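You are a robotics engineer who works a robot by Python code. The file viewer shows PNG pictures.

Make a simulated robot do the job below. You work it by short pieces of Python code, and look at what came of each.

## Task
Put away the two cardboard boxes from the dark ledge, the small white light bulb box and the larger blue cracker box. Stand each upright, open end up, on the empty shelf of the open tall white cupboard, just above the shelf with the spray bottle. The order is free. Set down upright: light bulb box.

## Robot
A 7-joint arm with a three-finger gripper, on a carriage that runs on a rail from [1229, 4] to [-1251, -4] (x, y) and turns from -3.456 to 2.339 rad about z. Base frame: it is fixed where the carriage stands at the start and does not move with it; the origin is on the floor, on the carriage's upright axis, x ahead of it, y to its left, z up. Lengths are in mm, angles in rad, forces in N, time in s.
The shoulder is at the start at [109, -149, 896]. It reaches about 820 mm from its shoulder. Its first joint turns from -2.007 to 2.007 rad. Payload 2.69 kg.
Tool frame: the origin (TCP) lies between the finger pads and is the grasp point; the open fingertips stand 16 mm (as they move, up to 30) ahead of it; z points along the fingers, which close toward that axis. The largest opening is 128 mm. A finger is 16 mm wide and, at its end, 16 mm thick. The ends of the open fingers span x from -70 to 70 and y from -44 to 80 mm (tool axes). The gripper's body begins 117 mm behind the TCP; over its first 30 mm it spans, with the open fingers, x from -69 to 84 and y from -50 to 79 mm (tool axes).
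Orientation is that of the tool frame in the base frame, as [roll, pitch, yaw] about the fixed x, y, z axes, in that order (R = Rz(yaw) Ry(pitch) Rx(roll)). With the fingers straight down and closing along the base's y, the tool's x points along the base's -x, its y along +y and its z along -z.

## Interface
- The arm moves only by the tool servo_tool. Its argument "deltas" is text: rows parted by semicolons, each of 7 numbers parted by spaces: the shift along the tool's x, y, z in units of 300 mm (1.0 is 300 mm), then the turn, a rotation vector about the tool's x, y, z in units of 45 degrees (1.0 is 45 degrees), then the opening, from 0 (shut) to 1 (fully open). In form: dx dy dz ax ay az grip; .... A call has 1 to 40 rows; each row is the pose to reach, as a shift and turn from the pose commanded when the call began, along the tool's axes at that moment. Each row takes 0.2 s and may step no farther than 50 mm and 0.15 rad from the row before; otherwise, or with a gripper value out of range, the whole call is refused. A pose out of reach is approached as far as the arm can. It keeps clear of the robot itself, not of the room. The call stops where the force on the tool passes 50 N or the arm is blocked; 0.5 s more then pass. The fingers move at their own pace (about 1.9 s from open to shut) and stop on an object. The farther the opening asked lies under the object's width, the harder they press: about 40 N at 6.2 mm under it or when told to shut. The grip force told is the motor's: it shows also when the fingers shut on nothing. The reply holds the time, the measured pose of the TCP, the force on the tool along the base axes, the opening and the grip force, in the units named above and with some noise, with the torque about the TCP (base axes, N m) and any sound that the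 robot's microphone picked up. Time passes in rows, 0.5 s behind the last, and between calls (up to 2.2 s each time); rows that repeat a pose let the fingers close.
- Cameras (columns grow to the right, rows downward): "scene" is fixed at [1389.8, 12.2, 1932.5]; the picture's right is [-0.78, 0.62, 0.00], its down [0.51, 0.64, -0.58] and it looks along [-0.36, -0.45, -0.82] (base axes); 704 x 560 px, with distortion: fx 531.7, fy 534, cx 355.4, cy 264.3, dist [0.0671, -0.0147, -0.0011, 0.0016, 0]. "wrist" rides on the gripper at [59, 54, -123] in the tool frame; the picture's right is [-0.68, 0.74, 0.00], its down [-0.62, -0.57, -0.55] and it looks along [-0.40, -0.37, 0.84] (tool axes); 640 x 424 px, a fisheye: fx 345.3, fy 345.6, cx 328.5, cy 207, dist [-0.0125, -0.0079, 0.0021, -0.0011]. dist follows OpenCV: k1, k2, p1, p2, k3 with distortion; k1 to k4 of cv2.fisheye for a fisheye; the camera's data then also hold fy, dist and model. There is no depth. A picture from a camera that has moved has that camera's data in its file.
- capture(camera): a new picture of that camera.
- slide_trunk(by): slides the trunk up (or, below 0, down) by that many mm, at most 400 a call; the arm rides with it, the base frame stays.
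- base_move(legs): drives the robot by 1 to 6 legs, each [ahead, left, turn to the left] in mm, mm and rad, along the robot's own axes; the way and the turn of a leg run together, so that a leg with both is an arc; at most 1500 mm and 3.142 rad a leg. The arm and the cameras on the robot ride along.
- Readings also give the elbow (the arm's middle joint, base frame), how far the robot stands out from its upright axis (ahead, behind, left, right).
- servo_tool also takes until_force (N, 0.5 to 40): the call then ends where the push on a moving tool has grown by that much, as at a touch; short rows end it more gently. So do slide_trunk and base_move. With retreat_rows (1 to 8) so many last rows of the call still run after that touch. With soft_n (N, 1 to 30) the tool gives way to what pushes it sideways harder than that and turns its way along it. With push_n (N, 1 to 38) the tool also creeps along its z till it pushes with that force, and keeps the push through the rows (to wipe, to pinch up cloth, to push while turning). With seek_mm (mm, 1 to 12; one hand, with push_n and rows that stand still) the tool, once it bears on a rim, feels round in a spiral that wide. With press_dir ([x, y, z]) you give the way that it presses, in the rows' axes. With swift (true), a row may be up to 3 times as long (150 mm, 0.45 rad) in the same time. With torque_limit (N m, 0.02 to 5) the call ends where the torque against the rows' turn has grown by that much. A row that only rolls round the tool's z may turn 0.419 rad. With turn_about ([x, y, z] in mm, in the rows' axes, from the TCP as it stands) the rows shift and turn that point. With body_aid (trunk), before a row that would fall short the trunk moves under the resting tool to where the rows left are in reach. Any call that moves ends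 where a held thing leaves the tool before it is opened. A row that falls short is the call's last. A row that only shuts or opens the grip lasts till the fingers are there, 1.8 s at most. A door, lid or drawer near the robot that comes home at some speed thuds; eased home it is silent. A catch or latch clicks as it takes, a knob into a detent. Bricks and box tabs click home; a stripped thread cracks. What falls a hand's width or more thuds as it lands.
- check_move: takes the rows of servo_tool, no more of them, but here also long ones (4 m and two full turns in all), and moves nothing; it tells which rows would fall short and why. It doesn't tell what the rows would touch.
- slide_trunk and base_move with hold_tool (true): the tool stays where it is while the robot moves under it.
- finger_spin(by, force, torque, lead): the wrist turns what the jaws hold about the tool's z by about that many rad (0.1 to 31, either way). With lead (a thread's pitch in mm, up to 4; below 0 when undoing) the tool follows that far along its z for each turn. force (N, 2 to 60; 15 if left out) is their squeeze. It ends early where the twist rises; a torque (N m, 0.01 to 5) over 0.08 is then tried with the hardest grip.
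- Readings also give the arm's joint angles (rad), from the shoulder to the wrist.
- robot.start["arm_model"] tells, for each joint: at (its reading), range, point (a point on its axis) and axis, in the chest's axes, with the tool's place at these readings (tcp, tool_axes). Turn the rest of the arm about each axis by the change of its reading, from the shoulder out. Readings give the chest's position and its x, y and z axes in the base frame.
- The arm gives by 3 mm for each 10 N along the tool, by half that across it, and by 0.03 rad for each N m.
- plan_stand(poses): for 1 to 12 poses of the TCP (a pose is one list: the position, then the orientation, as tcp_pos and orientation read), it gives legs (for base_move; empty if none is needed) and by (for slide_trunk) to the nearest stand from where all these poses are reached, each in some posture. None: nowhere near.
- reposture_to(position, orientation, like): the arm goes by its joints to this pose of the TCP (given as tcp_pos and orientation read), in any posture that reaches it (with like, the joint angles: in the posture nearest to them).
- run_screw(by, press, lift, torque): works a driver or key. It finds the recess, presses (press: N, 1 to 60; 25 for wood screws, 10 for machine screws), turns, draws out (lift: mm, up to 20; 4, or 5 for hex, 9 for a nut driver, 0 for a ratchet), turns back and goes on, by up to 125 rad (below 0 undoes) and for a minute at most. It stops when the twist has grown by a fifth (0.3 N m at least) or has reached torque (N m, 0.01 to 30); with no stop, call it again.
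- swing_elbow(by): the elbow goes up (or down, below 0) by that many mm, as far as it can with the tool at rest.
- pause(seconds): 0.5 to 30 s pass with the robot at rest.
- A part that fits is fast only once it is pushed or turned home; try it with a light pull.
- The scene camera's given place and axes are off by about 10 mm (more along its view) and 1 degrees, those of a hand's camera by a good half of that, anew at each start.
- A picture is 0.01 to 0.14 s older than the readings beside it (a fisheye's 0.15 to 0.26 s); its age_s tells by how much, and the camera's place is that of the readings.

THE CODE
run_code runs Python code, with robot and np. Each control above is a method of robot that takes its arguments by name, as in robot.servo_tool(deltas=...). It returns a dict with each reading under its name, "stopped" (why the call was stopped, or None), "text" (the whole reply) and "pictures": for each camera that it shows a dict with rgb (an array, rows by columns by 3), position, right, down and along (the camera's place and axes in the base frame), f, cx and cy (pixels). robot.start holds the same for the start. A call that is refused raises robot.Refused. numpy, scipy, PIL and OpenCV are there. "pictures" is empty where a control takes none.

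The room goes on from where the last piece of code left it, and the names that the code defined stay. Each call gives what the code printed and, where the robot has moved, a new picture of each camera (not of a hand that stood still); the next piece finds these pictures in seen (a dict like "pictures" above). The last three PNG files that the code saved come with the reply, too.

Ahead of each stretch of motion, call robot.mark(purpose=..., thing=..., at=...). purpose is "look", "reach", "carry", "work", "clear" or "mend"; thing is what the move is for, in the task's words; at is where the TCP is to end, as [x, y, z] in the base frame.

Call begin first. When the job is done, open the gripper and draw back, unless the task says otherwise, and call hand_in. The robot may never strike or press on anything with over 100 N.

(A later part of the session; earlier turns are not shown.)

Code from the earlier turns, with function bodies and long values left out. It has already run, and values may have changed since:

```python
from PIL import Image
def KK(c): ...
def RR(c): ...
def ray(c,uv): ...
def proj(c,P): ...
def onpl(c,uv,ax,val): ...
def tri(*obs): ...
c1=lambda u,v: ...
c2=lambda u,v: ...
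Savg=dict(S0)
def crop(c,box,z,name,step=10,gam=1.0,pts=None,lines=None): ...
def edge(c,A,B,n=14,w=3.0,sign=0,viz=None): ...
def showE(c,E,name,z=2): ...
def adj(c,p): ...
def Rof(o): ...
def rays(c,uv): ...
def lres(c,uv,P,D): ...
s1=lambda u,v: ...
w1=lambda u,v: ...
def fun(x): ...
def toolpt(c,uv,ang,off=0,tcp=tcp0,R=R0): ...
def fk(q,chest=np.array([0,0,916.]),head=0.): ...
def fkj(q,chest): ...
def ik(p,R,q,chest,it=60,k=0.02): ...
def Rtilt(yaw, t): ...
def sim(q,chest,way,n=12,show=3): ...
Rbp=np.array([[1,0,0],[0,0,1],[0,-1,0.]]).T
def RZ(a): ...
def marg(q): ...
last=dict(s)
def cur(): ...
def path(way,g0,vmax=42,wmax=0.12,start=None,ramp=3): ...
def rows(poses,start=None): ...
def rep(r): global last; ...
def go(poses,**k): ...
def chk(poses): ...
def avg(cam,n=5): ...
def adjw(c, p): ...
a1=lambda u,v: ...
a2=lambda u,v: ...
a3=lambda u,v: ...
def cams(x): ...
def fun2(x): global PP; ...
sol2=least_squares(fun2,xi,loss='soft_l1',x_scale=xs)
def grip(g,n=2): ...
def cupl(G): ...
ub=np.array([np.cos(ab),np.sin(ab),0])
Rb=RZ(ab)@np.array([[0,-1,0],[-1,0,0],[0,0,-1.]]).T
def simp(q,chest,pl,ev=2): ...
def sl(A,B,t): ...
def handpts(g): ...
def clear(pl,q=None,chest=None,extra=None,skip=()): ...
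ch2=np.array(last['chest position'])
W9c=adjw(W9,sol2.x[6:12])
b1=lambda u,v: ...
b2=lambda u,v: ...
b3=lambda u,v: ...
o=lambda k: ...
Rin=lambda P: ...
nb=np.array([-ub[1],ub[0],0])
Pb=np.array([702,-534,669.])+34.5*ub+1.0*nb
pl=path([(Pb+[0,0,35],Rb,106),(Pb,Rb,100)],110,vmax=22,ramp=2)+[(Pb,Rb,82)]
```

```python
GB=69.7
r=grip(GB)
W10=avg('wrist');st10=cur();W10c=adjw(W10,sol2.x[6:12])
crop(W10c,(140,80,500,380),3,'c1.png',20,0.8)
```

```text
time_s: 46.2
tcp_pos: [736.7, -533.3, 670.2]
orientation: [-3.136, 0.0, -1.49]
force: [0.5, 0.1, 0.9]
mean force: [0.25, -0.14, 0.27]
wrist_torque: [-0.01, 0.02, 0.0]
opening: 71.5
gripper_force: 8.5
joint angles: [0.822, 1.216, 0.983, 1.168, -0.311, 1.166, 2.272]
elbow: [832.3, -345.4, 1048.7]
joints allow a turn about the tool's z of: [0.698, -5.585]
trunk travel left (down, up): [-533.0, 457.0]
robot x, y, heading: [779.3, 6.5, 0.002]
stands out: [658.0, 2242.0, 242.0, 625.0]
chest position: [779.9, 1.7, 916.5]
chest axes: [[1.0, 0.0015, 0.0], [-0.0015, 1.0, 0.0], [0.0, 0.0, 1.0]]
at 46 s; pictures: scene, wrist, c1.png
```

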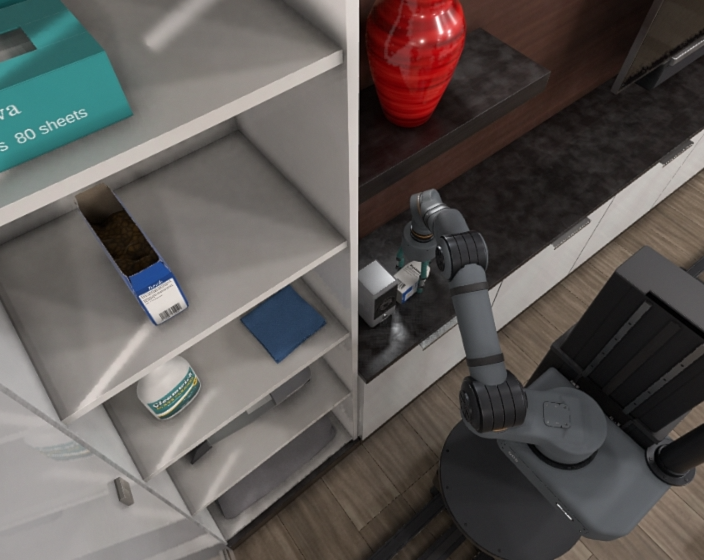

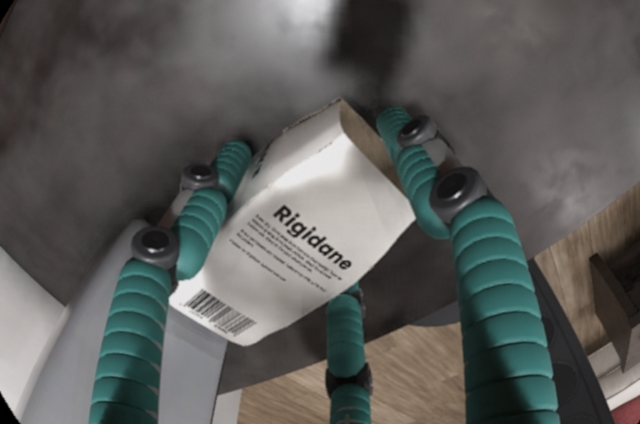

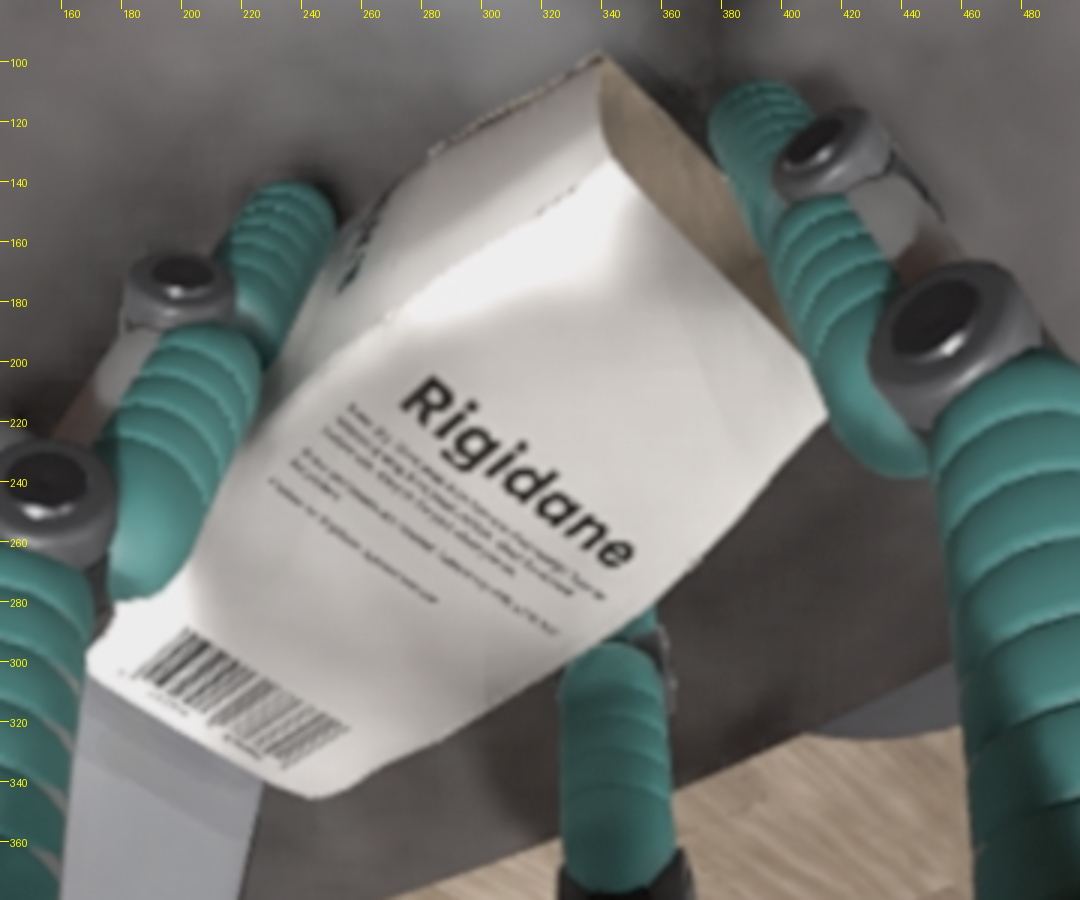

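```python
P,R=cur()
bx=np.array([[x,y,z,3] for x in(-30,0,30) for y in(-88,-40,0,32) for z in(-24,7,38)],float)
pl=path([(P+[-2,10,50],R,GB),([745,-445,815],R,GB)],GB,vmax=32,ramp=3)
q=clear(pl,last['joint angles'],ch2,extra=bx)
robot.mark(purpose='carry',thing='white light bulb box',at=[1195,-515,1293])
r=go(pl)
```

```text
{'wshelf': (18, 5), 'ledge': (4, 0), 'spk': (12, 6), 'vase': (68, 6)}
time_s: 48.5
tcp_pos: [746.0, -447.1, 815.0]
orientation: [-3.136, 0.0, -1.49]
force: [0.4, 0.2, -0.4]
wrist_torque: [0.01, 0.05, -0.01]
opening: 71.5
gripper_force: 8.5
joint angles: [0.733, 1.391, 0.527, 1.422, -0.4, 1.417, 2.101]
elbow: [867.2, -249.4, 1148.2]
joints allow a turn about the tool's z of: [0.873, -5.236]
trunk travel left (down, up): [-533.0, 457.0]
robot x, y, heading: [779.3, 6.5, 0.002]
stands out: [658.0, 2242.0, 242.0, 537.0]
chest position: [779.9, 1.6, 916.5]
chest axes: [[1.0, 0.0015, 0.0], [-0.0015, 1.0, 0.0002], [0.0, -0.0002, 1.0]]
at 48 s; pictures: scene, wrist
```

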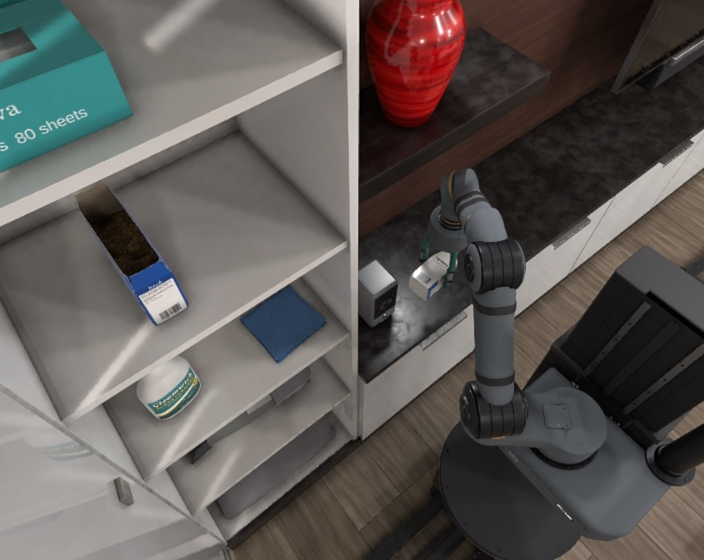

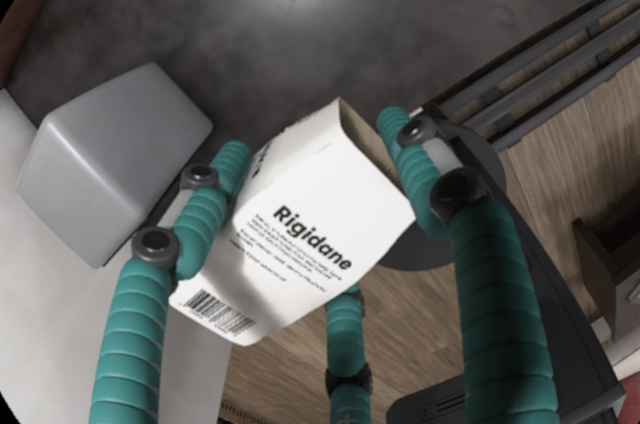

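```python
P,R=cur()
PB=np.array([1195,-515,1293.])
wayB=[([790,-390,930],sl(R,Rbp,.06),GB),([900,-345,1090],sl(R,Rbp,.32),GB),([1100,-318,1290],sl(R,Rbp,.8),GB),([1190,-372,1328],Rbp,GB)]
pl=path(wayB,GB,vmax=40,wmax=.115)
q=clear(pl,last['joint angles'],ch2,extra=bx);chk(pl)
q=simp(last['joint angles'],ch2,pl,2)
plB=pl
```

```text
{'side': (37, 15), 'tgt': (34, 23), 'wshelf': (39, 0), 'spk': (23, 0), 'vase': (71, 0)}
24 rows; every row is in reach
[ 748. -442.  823.] z [   0.   -0. -100.] y [-100.   -8.   -0.] [ 0.73  1.39  0.50  1.43 -0.41  1.44  2.09] e0 [ 869. -246. 1152.] [ 747. -442. 1103.] 70
[ 762. -419.  865.] z [  -1.   -2. -100.] y [-99. -10.   1.] [ 0.71  1.42  0.36  1.48 -0.44  1.52  2.04] e0 [ 889. -215. 1173.] [ 766. -414. 1145.] 70
[ 791. -389.  932.] z [ -6.  -8. -99.] y [-99. -15.   7.] [ 0.66  1.43  0.16  1.50 -0.52  1.66  1.97] e0 [ 925. -163. 1195.] [ 808. -368. 1210.] 70
[ 829. -368.  997.] z [-14. -19. -97.] y [-96. -23.  19.] [ 0.55  1.44 -0.02  1.46 -0.60  1.76  1.93] e0 [ 962. -108. 1204.] [ 870. -315. 1269.] 70
[ 873. -352. 1057.] z [-23. -34. -91.] y [-89. -31.  34.] [ 0.34  1.47 -0.12  1.37 -0.70  1.79  1.95] e0 [ 988.  -51. 1206.] [ 938. -256. 1312.] 70
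[ 919. -341. 1113.] z [-29. -50. -82.] y [-79. -36.  49.] [ 0.12  1.44 -0.15  1.25 -0.87  1.81  2.01] e0 [ 996.  -10. 1206.] [ 999. -202. 1342.] 70
[ 964. -332. 1167.] z [-31. -64. -70.] y [-67. -37.  64.] [-0.07  1.32 -0.12  1.11 -1.11  1.86  2.07] e0 [ 996.   14. 1206.] [1052. -153. 1363.] 70
[1010. -325. 1216.] z [-30. -77. -57.] y [-54. -35.  77.] [-0.22  1.18 -0.08  1.00 -1.36  1.88  2.08] e0 [1001.   25. 1206.] [1095. -110. 1375.] 70
[1056. -320. 1259.] z [-26. -87. -42.] y [-39. -30.  87.] [-0.33  1.07 -0.02  0.93 -1.54  1.83  2.08] e0 [1009.   34. 1204.] [1129.  -76. 1375.] 70
[1103. -318. 1292.] z [-19. -95. -26.] y [-24. -21.  95.] [-0.42  1.02  0.01  0.96 -1.63  1.68  2.14] e0 [1014.   44. 1203.] [1156.  -53. 1364.] 70
[1152. -341. 1315.] z [ -9. -99. -11.] y [-10. -10.  99.] [-0.41  1.00  0.03  1.03 -1.62  1.42  2.23] e0 [1021.   40. 1202.] [1177.  -64. 1345.] 70
[1184. -367. 1326.] z [  -2. -100.   -2.] y [ -2.  -2. 100.] [-0.37  1.00  0.06  1.07 -1.60  1.21  2.30] e0 [1029.   28. 1201.] [1188.  -87. 1331.] 70
[1190. -372. 1328.] z [  -0. -100.    0.] y [ -0.   0. 100.] [-0.37  1.01  0.07  1.08 -1.60  1.17  2.31] e0 [1030.   26. 1201.] [1190.  -92. 1328.] 70
at 48 s; pictures: scene, wrist
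```

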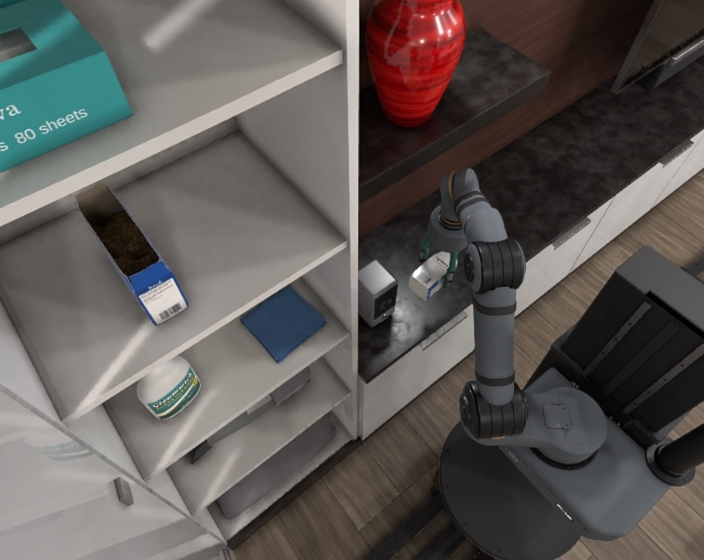

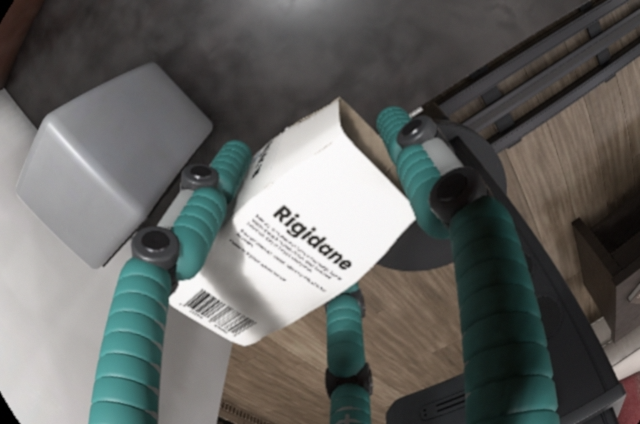

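```python
k9={'tfo':(b1(1038,436),688),'tbo':(b1(762,146),687.5),'bbo':(b1(757,63),638.5),'tfc':(b1(385,1022),692),'tbc':(b1(63,775),692.8)}
P9={k:onpl(W9c,uv,2,z) for k,(uv,z) in k9.items()}
d1=lambda u,v:(140+(u+.5)/3-.5,80+(v+.5)/3-.5)
k10={'tfo':d1(828,412),'tbo':d1(612,155),'bbo':d1(602,50),'tfc':d1(315,800),'tbc':d1(85,660)}
P10={k:onpl(W10c,uv,2,k9[k][1]) for k,uv in k10.items()}
T10={k:st10[1].T@(p-st10[0]) for k,p in P10.items()}
for k in P9:print(k,P9[k],P10[k],T10[k])
axis=(T10['tfo']+T10['tbo'])/2-(T10['tfc']+T10['tbc'])/2;print('axis in tool',axis)
skew=np.arctan2(axis[0],axis[1]);print('skew deg',np.degrees(skew))
```

```text
tfo [ 702.9 -510.7  688. ] [ 706.3 -515.5  688. ] [-20.2  28.8 -18. ]
tbo [ 707.  -555.9  687.5] [ 708.  -560.1  687.5] [ 24.4  30.6 -17.5]
bbo [ 707.5 -555.8  638.5] [ 708.4 -558.8  638.5] [23.1 30.5 31.5]
tfc [ 820.9 -495.5  692. ] [ 820. -498.  692.] [-28.5 -86.  -21.3]
tbc [ 824.6 -551.9  692.8] [ 823.6 -547.4  692.8] [ 21.1 -85.6 -22.1]
axis in tool [  5.7 115.5   4. ]
skew deg 2.8494255983306913
at 48 s; pictures: none, as the robot has not moved
```

```python
wayB2=wayB[:-1]+[([1188,-385,1326],Rbp,GB),([1195,-495,1315],Rbp,GB),(PB+[0,0,12],Rbp,GB)]
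pl=path(wayB2,GB,vmax=40,wmax=.115)
q=clear(pl,last['joint angles'],ch2,extra=bx)
t=robot.check_move(deltas=rows(pl))['text'];print(len(pl),t)
robot.mark(purpose='carry',thing='white light bulb box',at=PB.tolist())
if 'every row' in t: r=go(pl)
```

```text
{'side': (37, 15), 'tgt': (9, 27), 'wshelf': (39, 0), 'spk': (23, 0), 'vase': (71, 0), 'cracker': (80, 27)}
28 every row is in reach
time_s: 54.5
tcp_pos: [1198.6, -513.8, 1299.9]
orientation: [1.569, 0.002, -0.006]
force: [-0.2, 0.8, -1.2]
wrist_torque: [-0.01, 0.04, 0.0]
opening: 71.5
gripper_force: 8.5
joint angles: [-0.005, 0.871, 0.258, 0.951, -1.429, 0.915, 2.379]
elbow: [1065.0, -73.9, 1186.4]
joints allow a turn about the tool's z of: [1.222, -5.411]
trunk travel left (down, up): [-533.0, 457.0]
robot x, y, heading: [779.3, 6.5, 0.002]
stands out: [658.0, 2242.0, 242.0, 547.0]
chest position: [780.6, 2.3, 916.0]
chest axes: [[1.0, 0.0016, -0.0001], [-0.0016, 1.0, -0.0001], [0.0001, 0.0001, 1.0]]
at 55 s; pictures: scene, wrist
```

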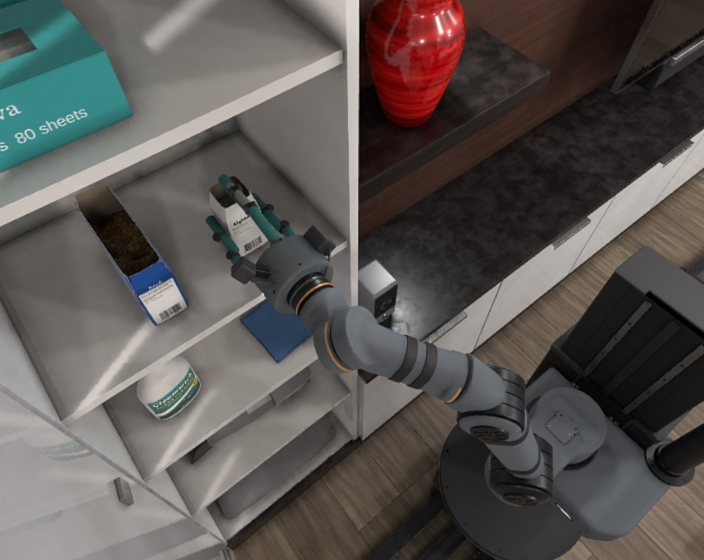

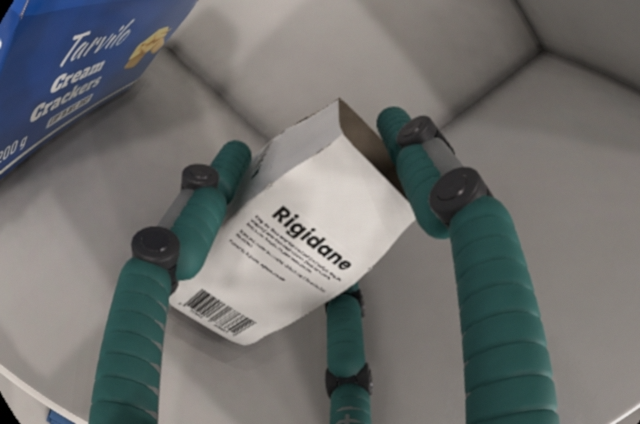

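```python
P,R=cur()
pl=[(P+[0,0,-1.5*i],R,GB) for i in range(1,11)]
r=go(pl,until_force=2.0)
```

```text
time_s: 57.3
tcp_pos: [1198.3, -514.8, 1287.8]
orientation: [1.566, -0.001, -0.009]
force: [-1.0, -0.4, 0.9]
wrist_torque: [-0.01, 0.02, -0.04]
opening: 71.5
gripper_force: 8.5
joint angles: [-0.054, 0.935, 0.251, 1.026, -1.473, 0.867, 2.478]
elbow: [1063.4, -68.0, 1187.4]
joints allow a turn about the tool's z of: [1.222, -5.411]
trunk travel left (down, up): [-533.0, 457.0]
robot x, y, heading: [779.3, 6.5, 0.002]
stands out: [658.0, 2242.0, 242.0, 547.0]
chest position: [780.4, 2.2, 915.9]
chest axes: [[1.0, 0.0015, 0.0001], [-0.0015, 1.0, 0.0], [-0.0001, 0.0, 1.0]]
stopped in row 10: the force on the tool changed by as much as was asked; the commanded pose now lies on the row's line, as far along as the tool got
at 57 s; pictures: scene, wrist
```

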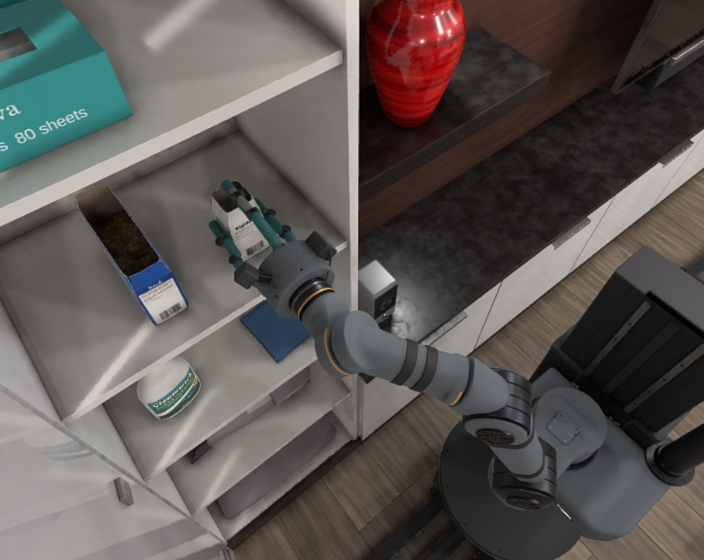

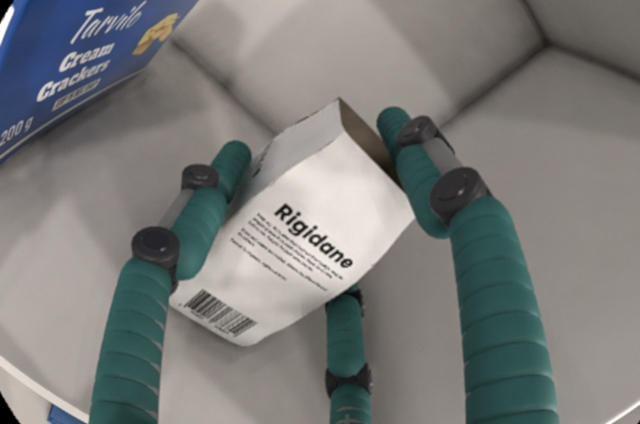

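```python
P,R=cur()
end=P+[0,170,20]
robot.mark(purpose='clear',thing='white light bulb box',at=end.round().tolist())
pl=[(P,R,108)]+path([(P+[0,70,6],R,114),(end,R,128)],108,vmax=34,ramp=2)
q=clear(pl,last['joint angles'],ch2)
t=robot.check_move(deltas=rows(pl))['text'];print(len(pl),t)
if 'every row' in t: r=go(pl)
```

```text
{'side': (68, 2), 'tgt': (36, 0), 'cracker': (61, 2)}
9 every row is in reach
time_s: 60.0
tcp_pos: [1196.4, -344.3, 1309.3]
orientation: [1.568, 0.004, -0.006]
force: [0.3, -0.8, -0.4]
wrist_torque: [-0.02, -0.03, 0.01]
opening: 127.9
gripper_force: 0.1
joint angles: [-0.443, 1.002, 0.028, 1.223, -1.724, 1.232, 2.429]
elbow: [1018.2, 49.3, 1202.2]
joints allow a turn about the tool's z of: [0.524, -5.411]
trunk travel left (down, up): [-533.0, 457.0]
robot x, y, heading: [779.3, 6.5, 0.002]
stands out: [658.0, 2242.0, 242.0, 364.0]
chest position: [780.5, 2.1, 915.9]
chest axes: [[1.0, 0.0015, 0.0], [-0.0015, 1.0, 0.0001], [0.0, -0.0001, 1.0]]
at 60 s; pictures: scene, wrist
```

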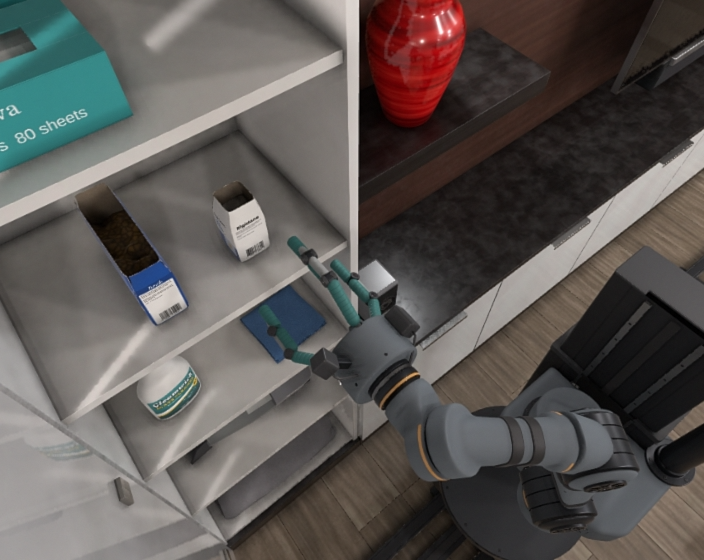

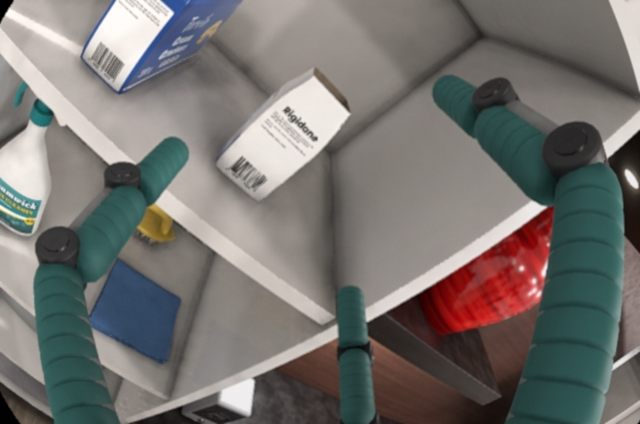

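```python
Wf=adjw(avg('wrist'),sol2.x[6:12]);Sf=adj(avg('scene'),sol2.x[:6])
crop(Sf,(60,160,300,340),5,'c1.png',20,0.8)
crop(Wf,(60,0,380,220),4,'c2.png',20,0.9)
print('bulb bottom front',tri((Sf,(242,262.5)),(Wf,(216,164))),tri((Sf,(271,245)),(Wf,(258,201))))
print('bulb top front',tri((Sf,(227,211)),(Wf,(321,85))),tri((Sf,(255,196)),(Wf,(351,112))))
print('cracker near bottom',onpl(Sf,(157,326),2,1205),onpl(Sf,(188,307),2,1205))
Image.fromarray(np.hstack([Savg['rgb'],Sf['rgb']])).save('c3.png')
```

```text
bulb bottom front (array([1220.4, -497.9, 1197.7]), [0.2, 0.2]) (array([1163.5, -500.1, 1195.6]), [1.5, 1.5])
bulb top front (array([1210.2, -508.1, 1316. ]), [5.0, 5.0]) (array([1169.5, -504.1, 1320.2]), [1.2, 1.2])
cracker near bottom [1383.2 -472.2 1205. ] [1331.1 -472.7 1205. ]
at 60 s; pictures: c1.png, c2.png, c3.png
```

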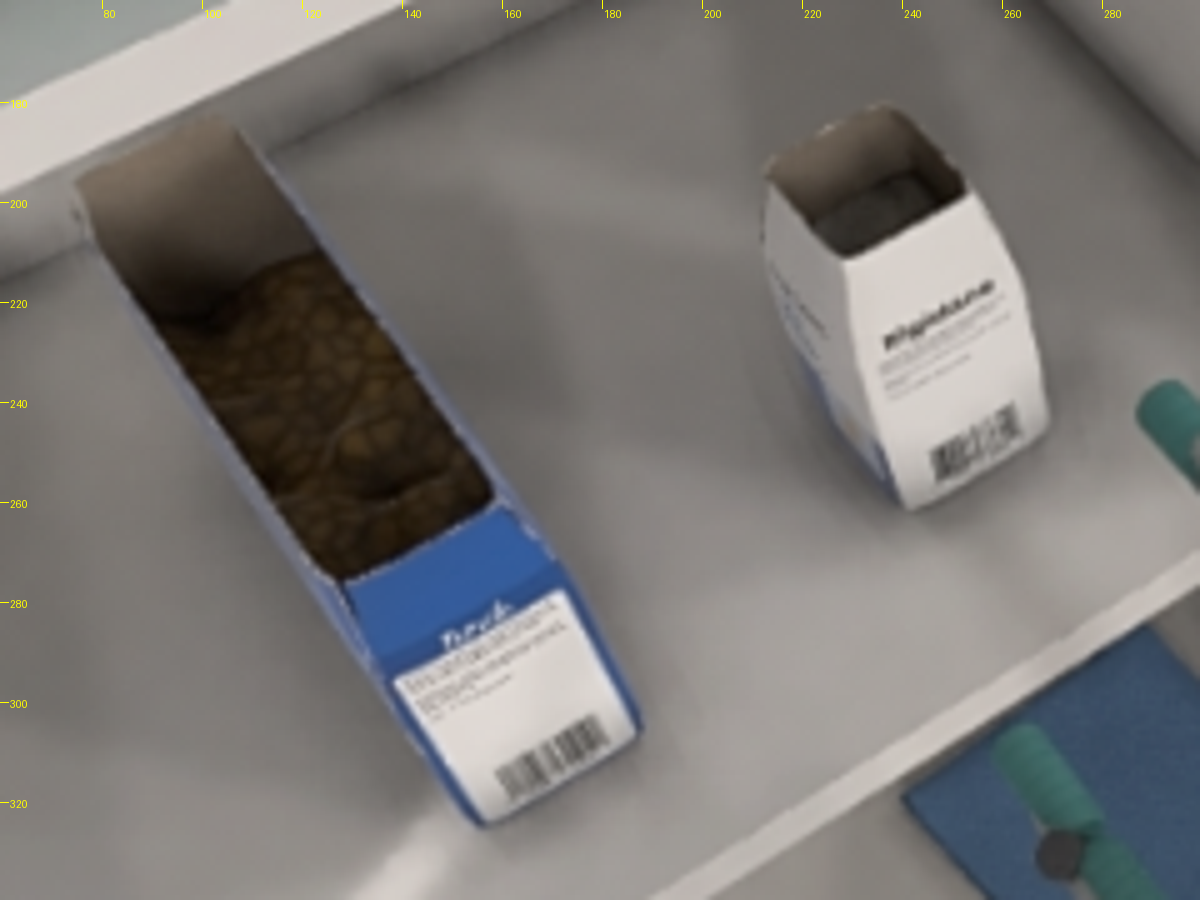

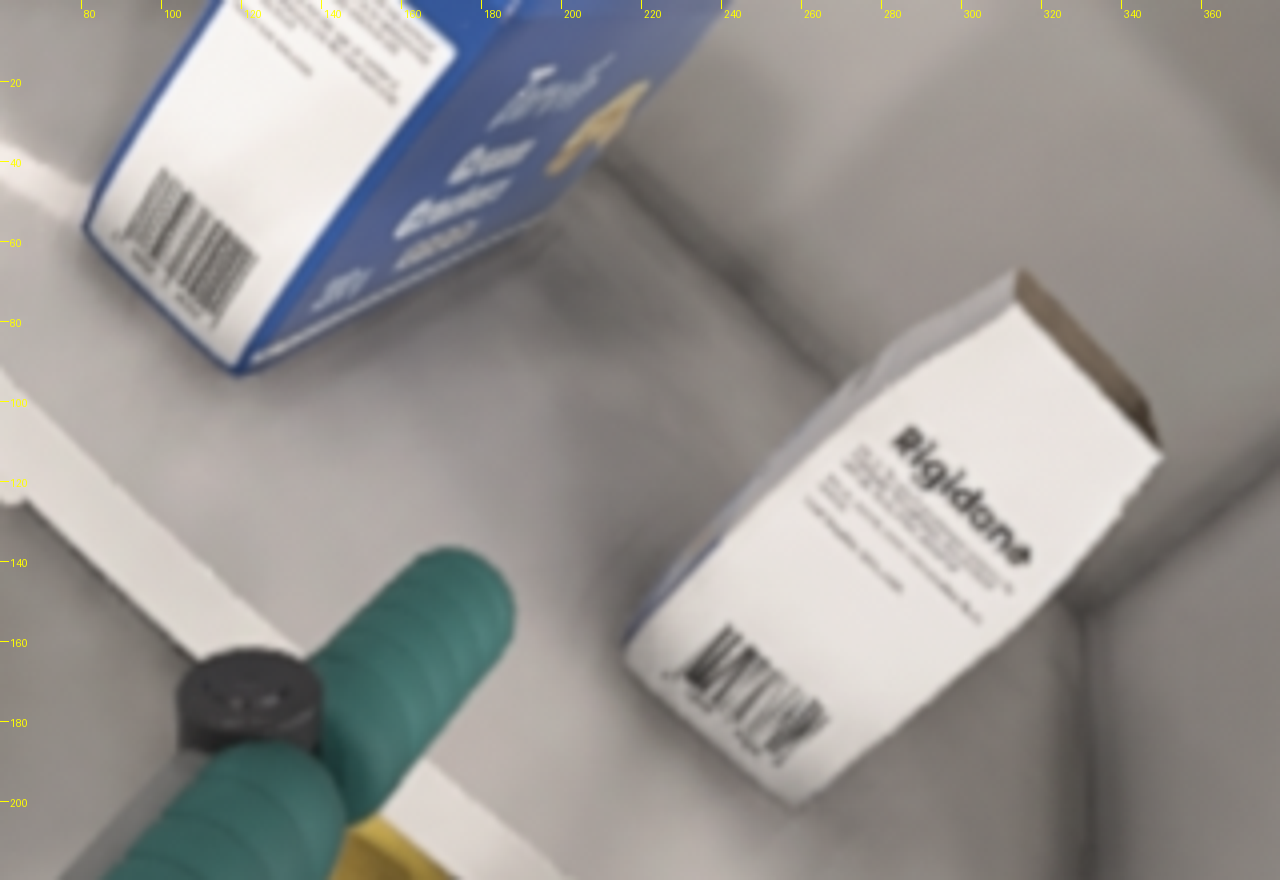

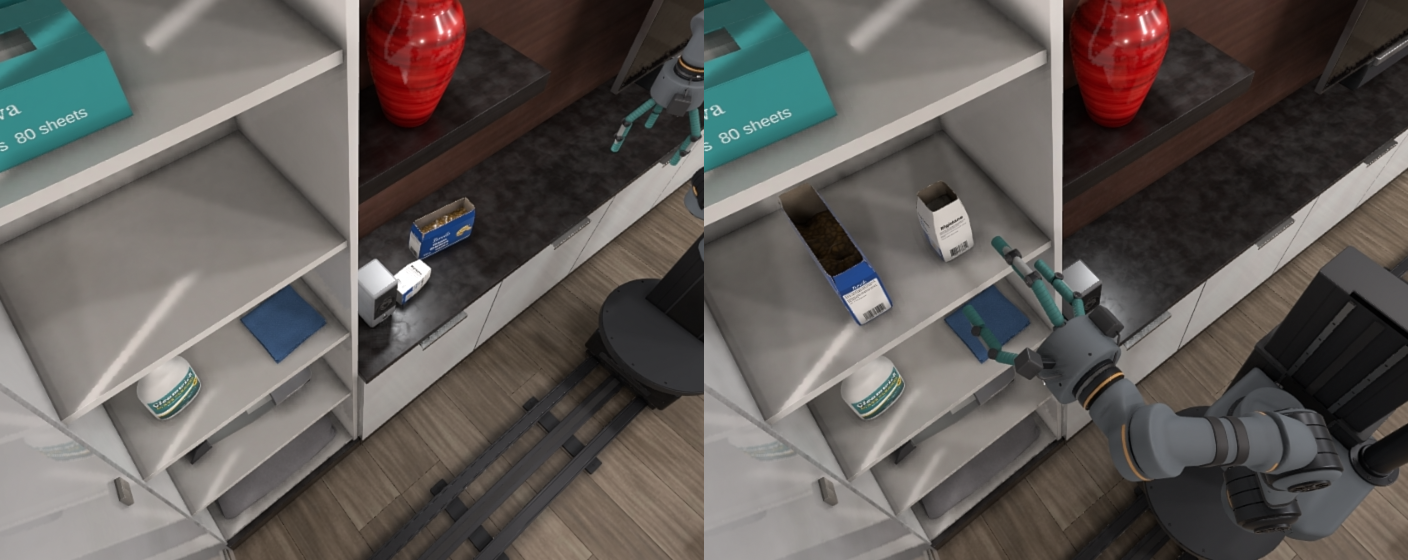

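Request:
hand_in()

```text
Handed in.
```

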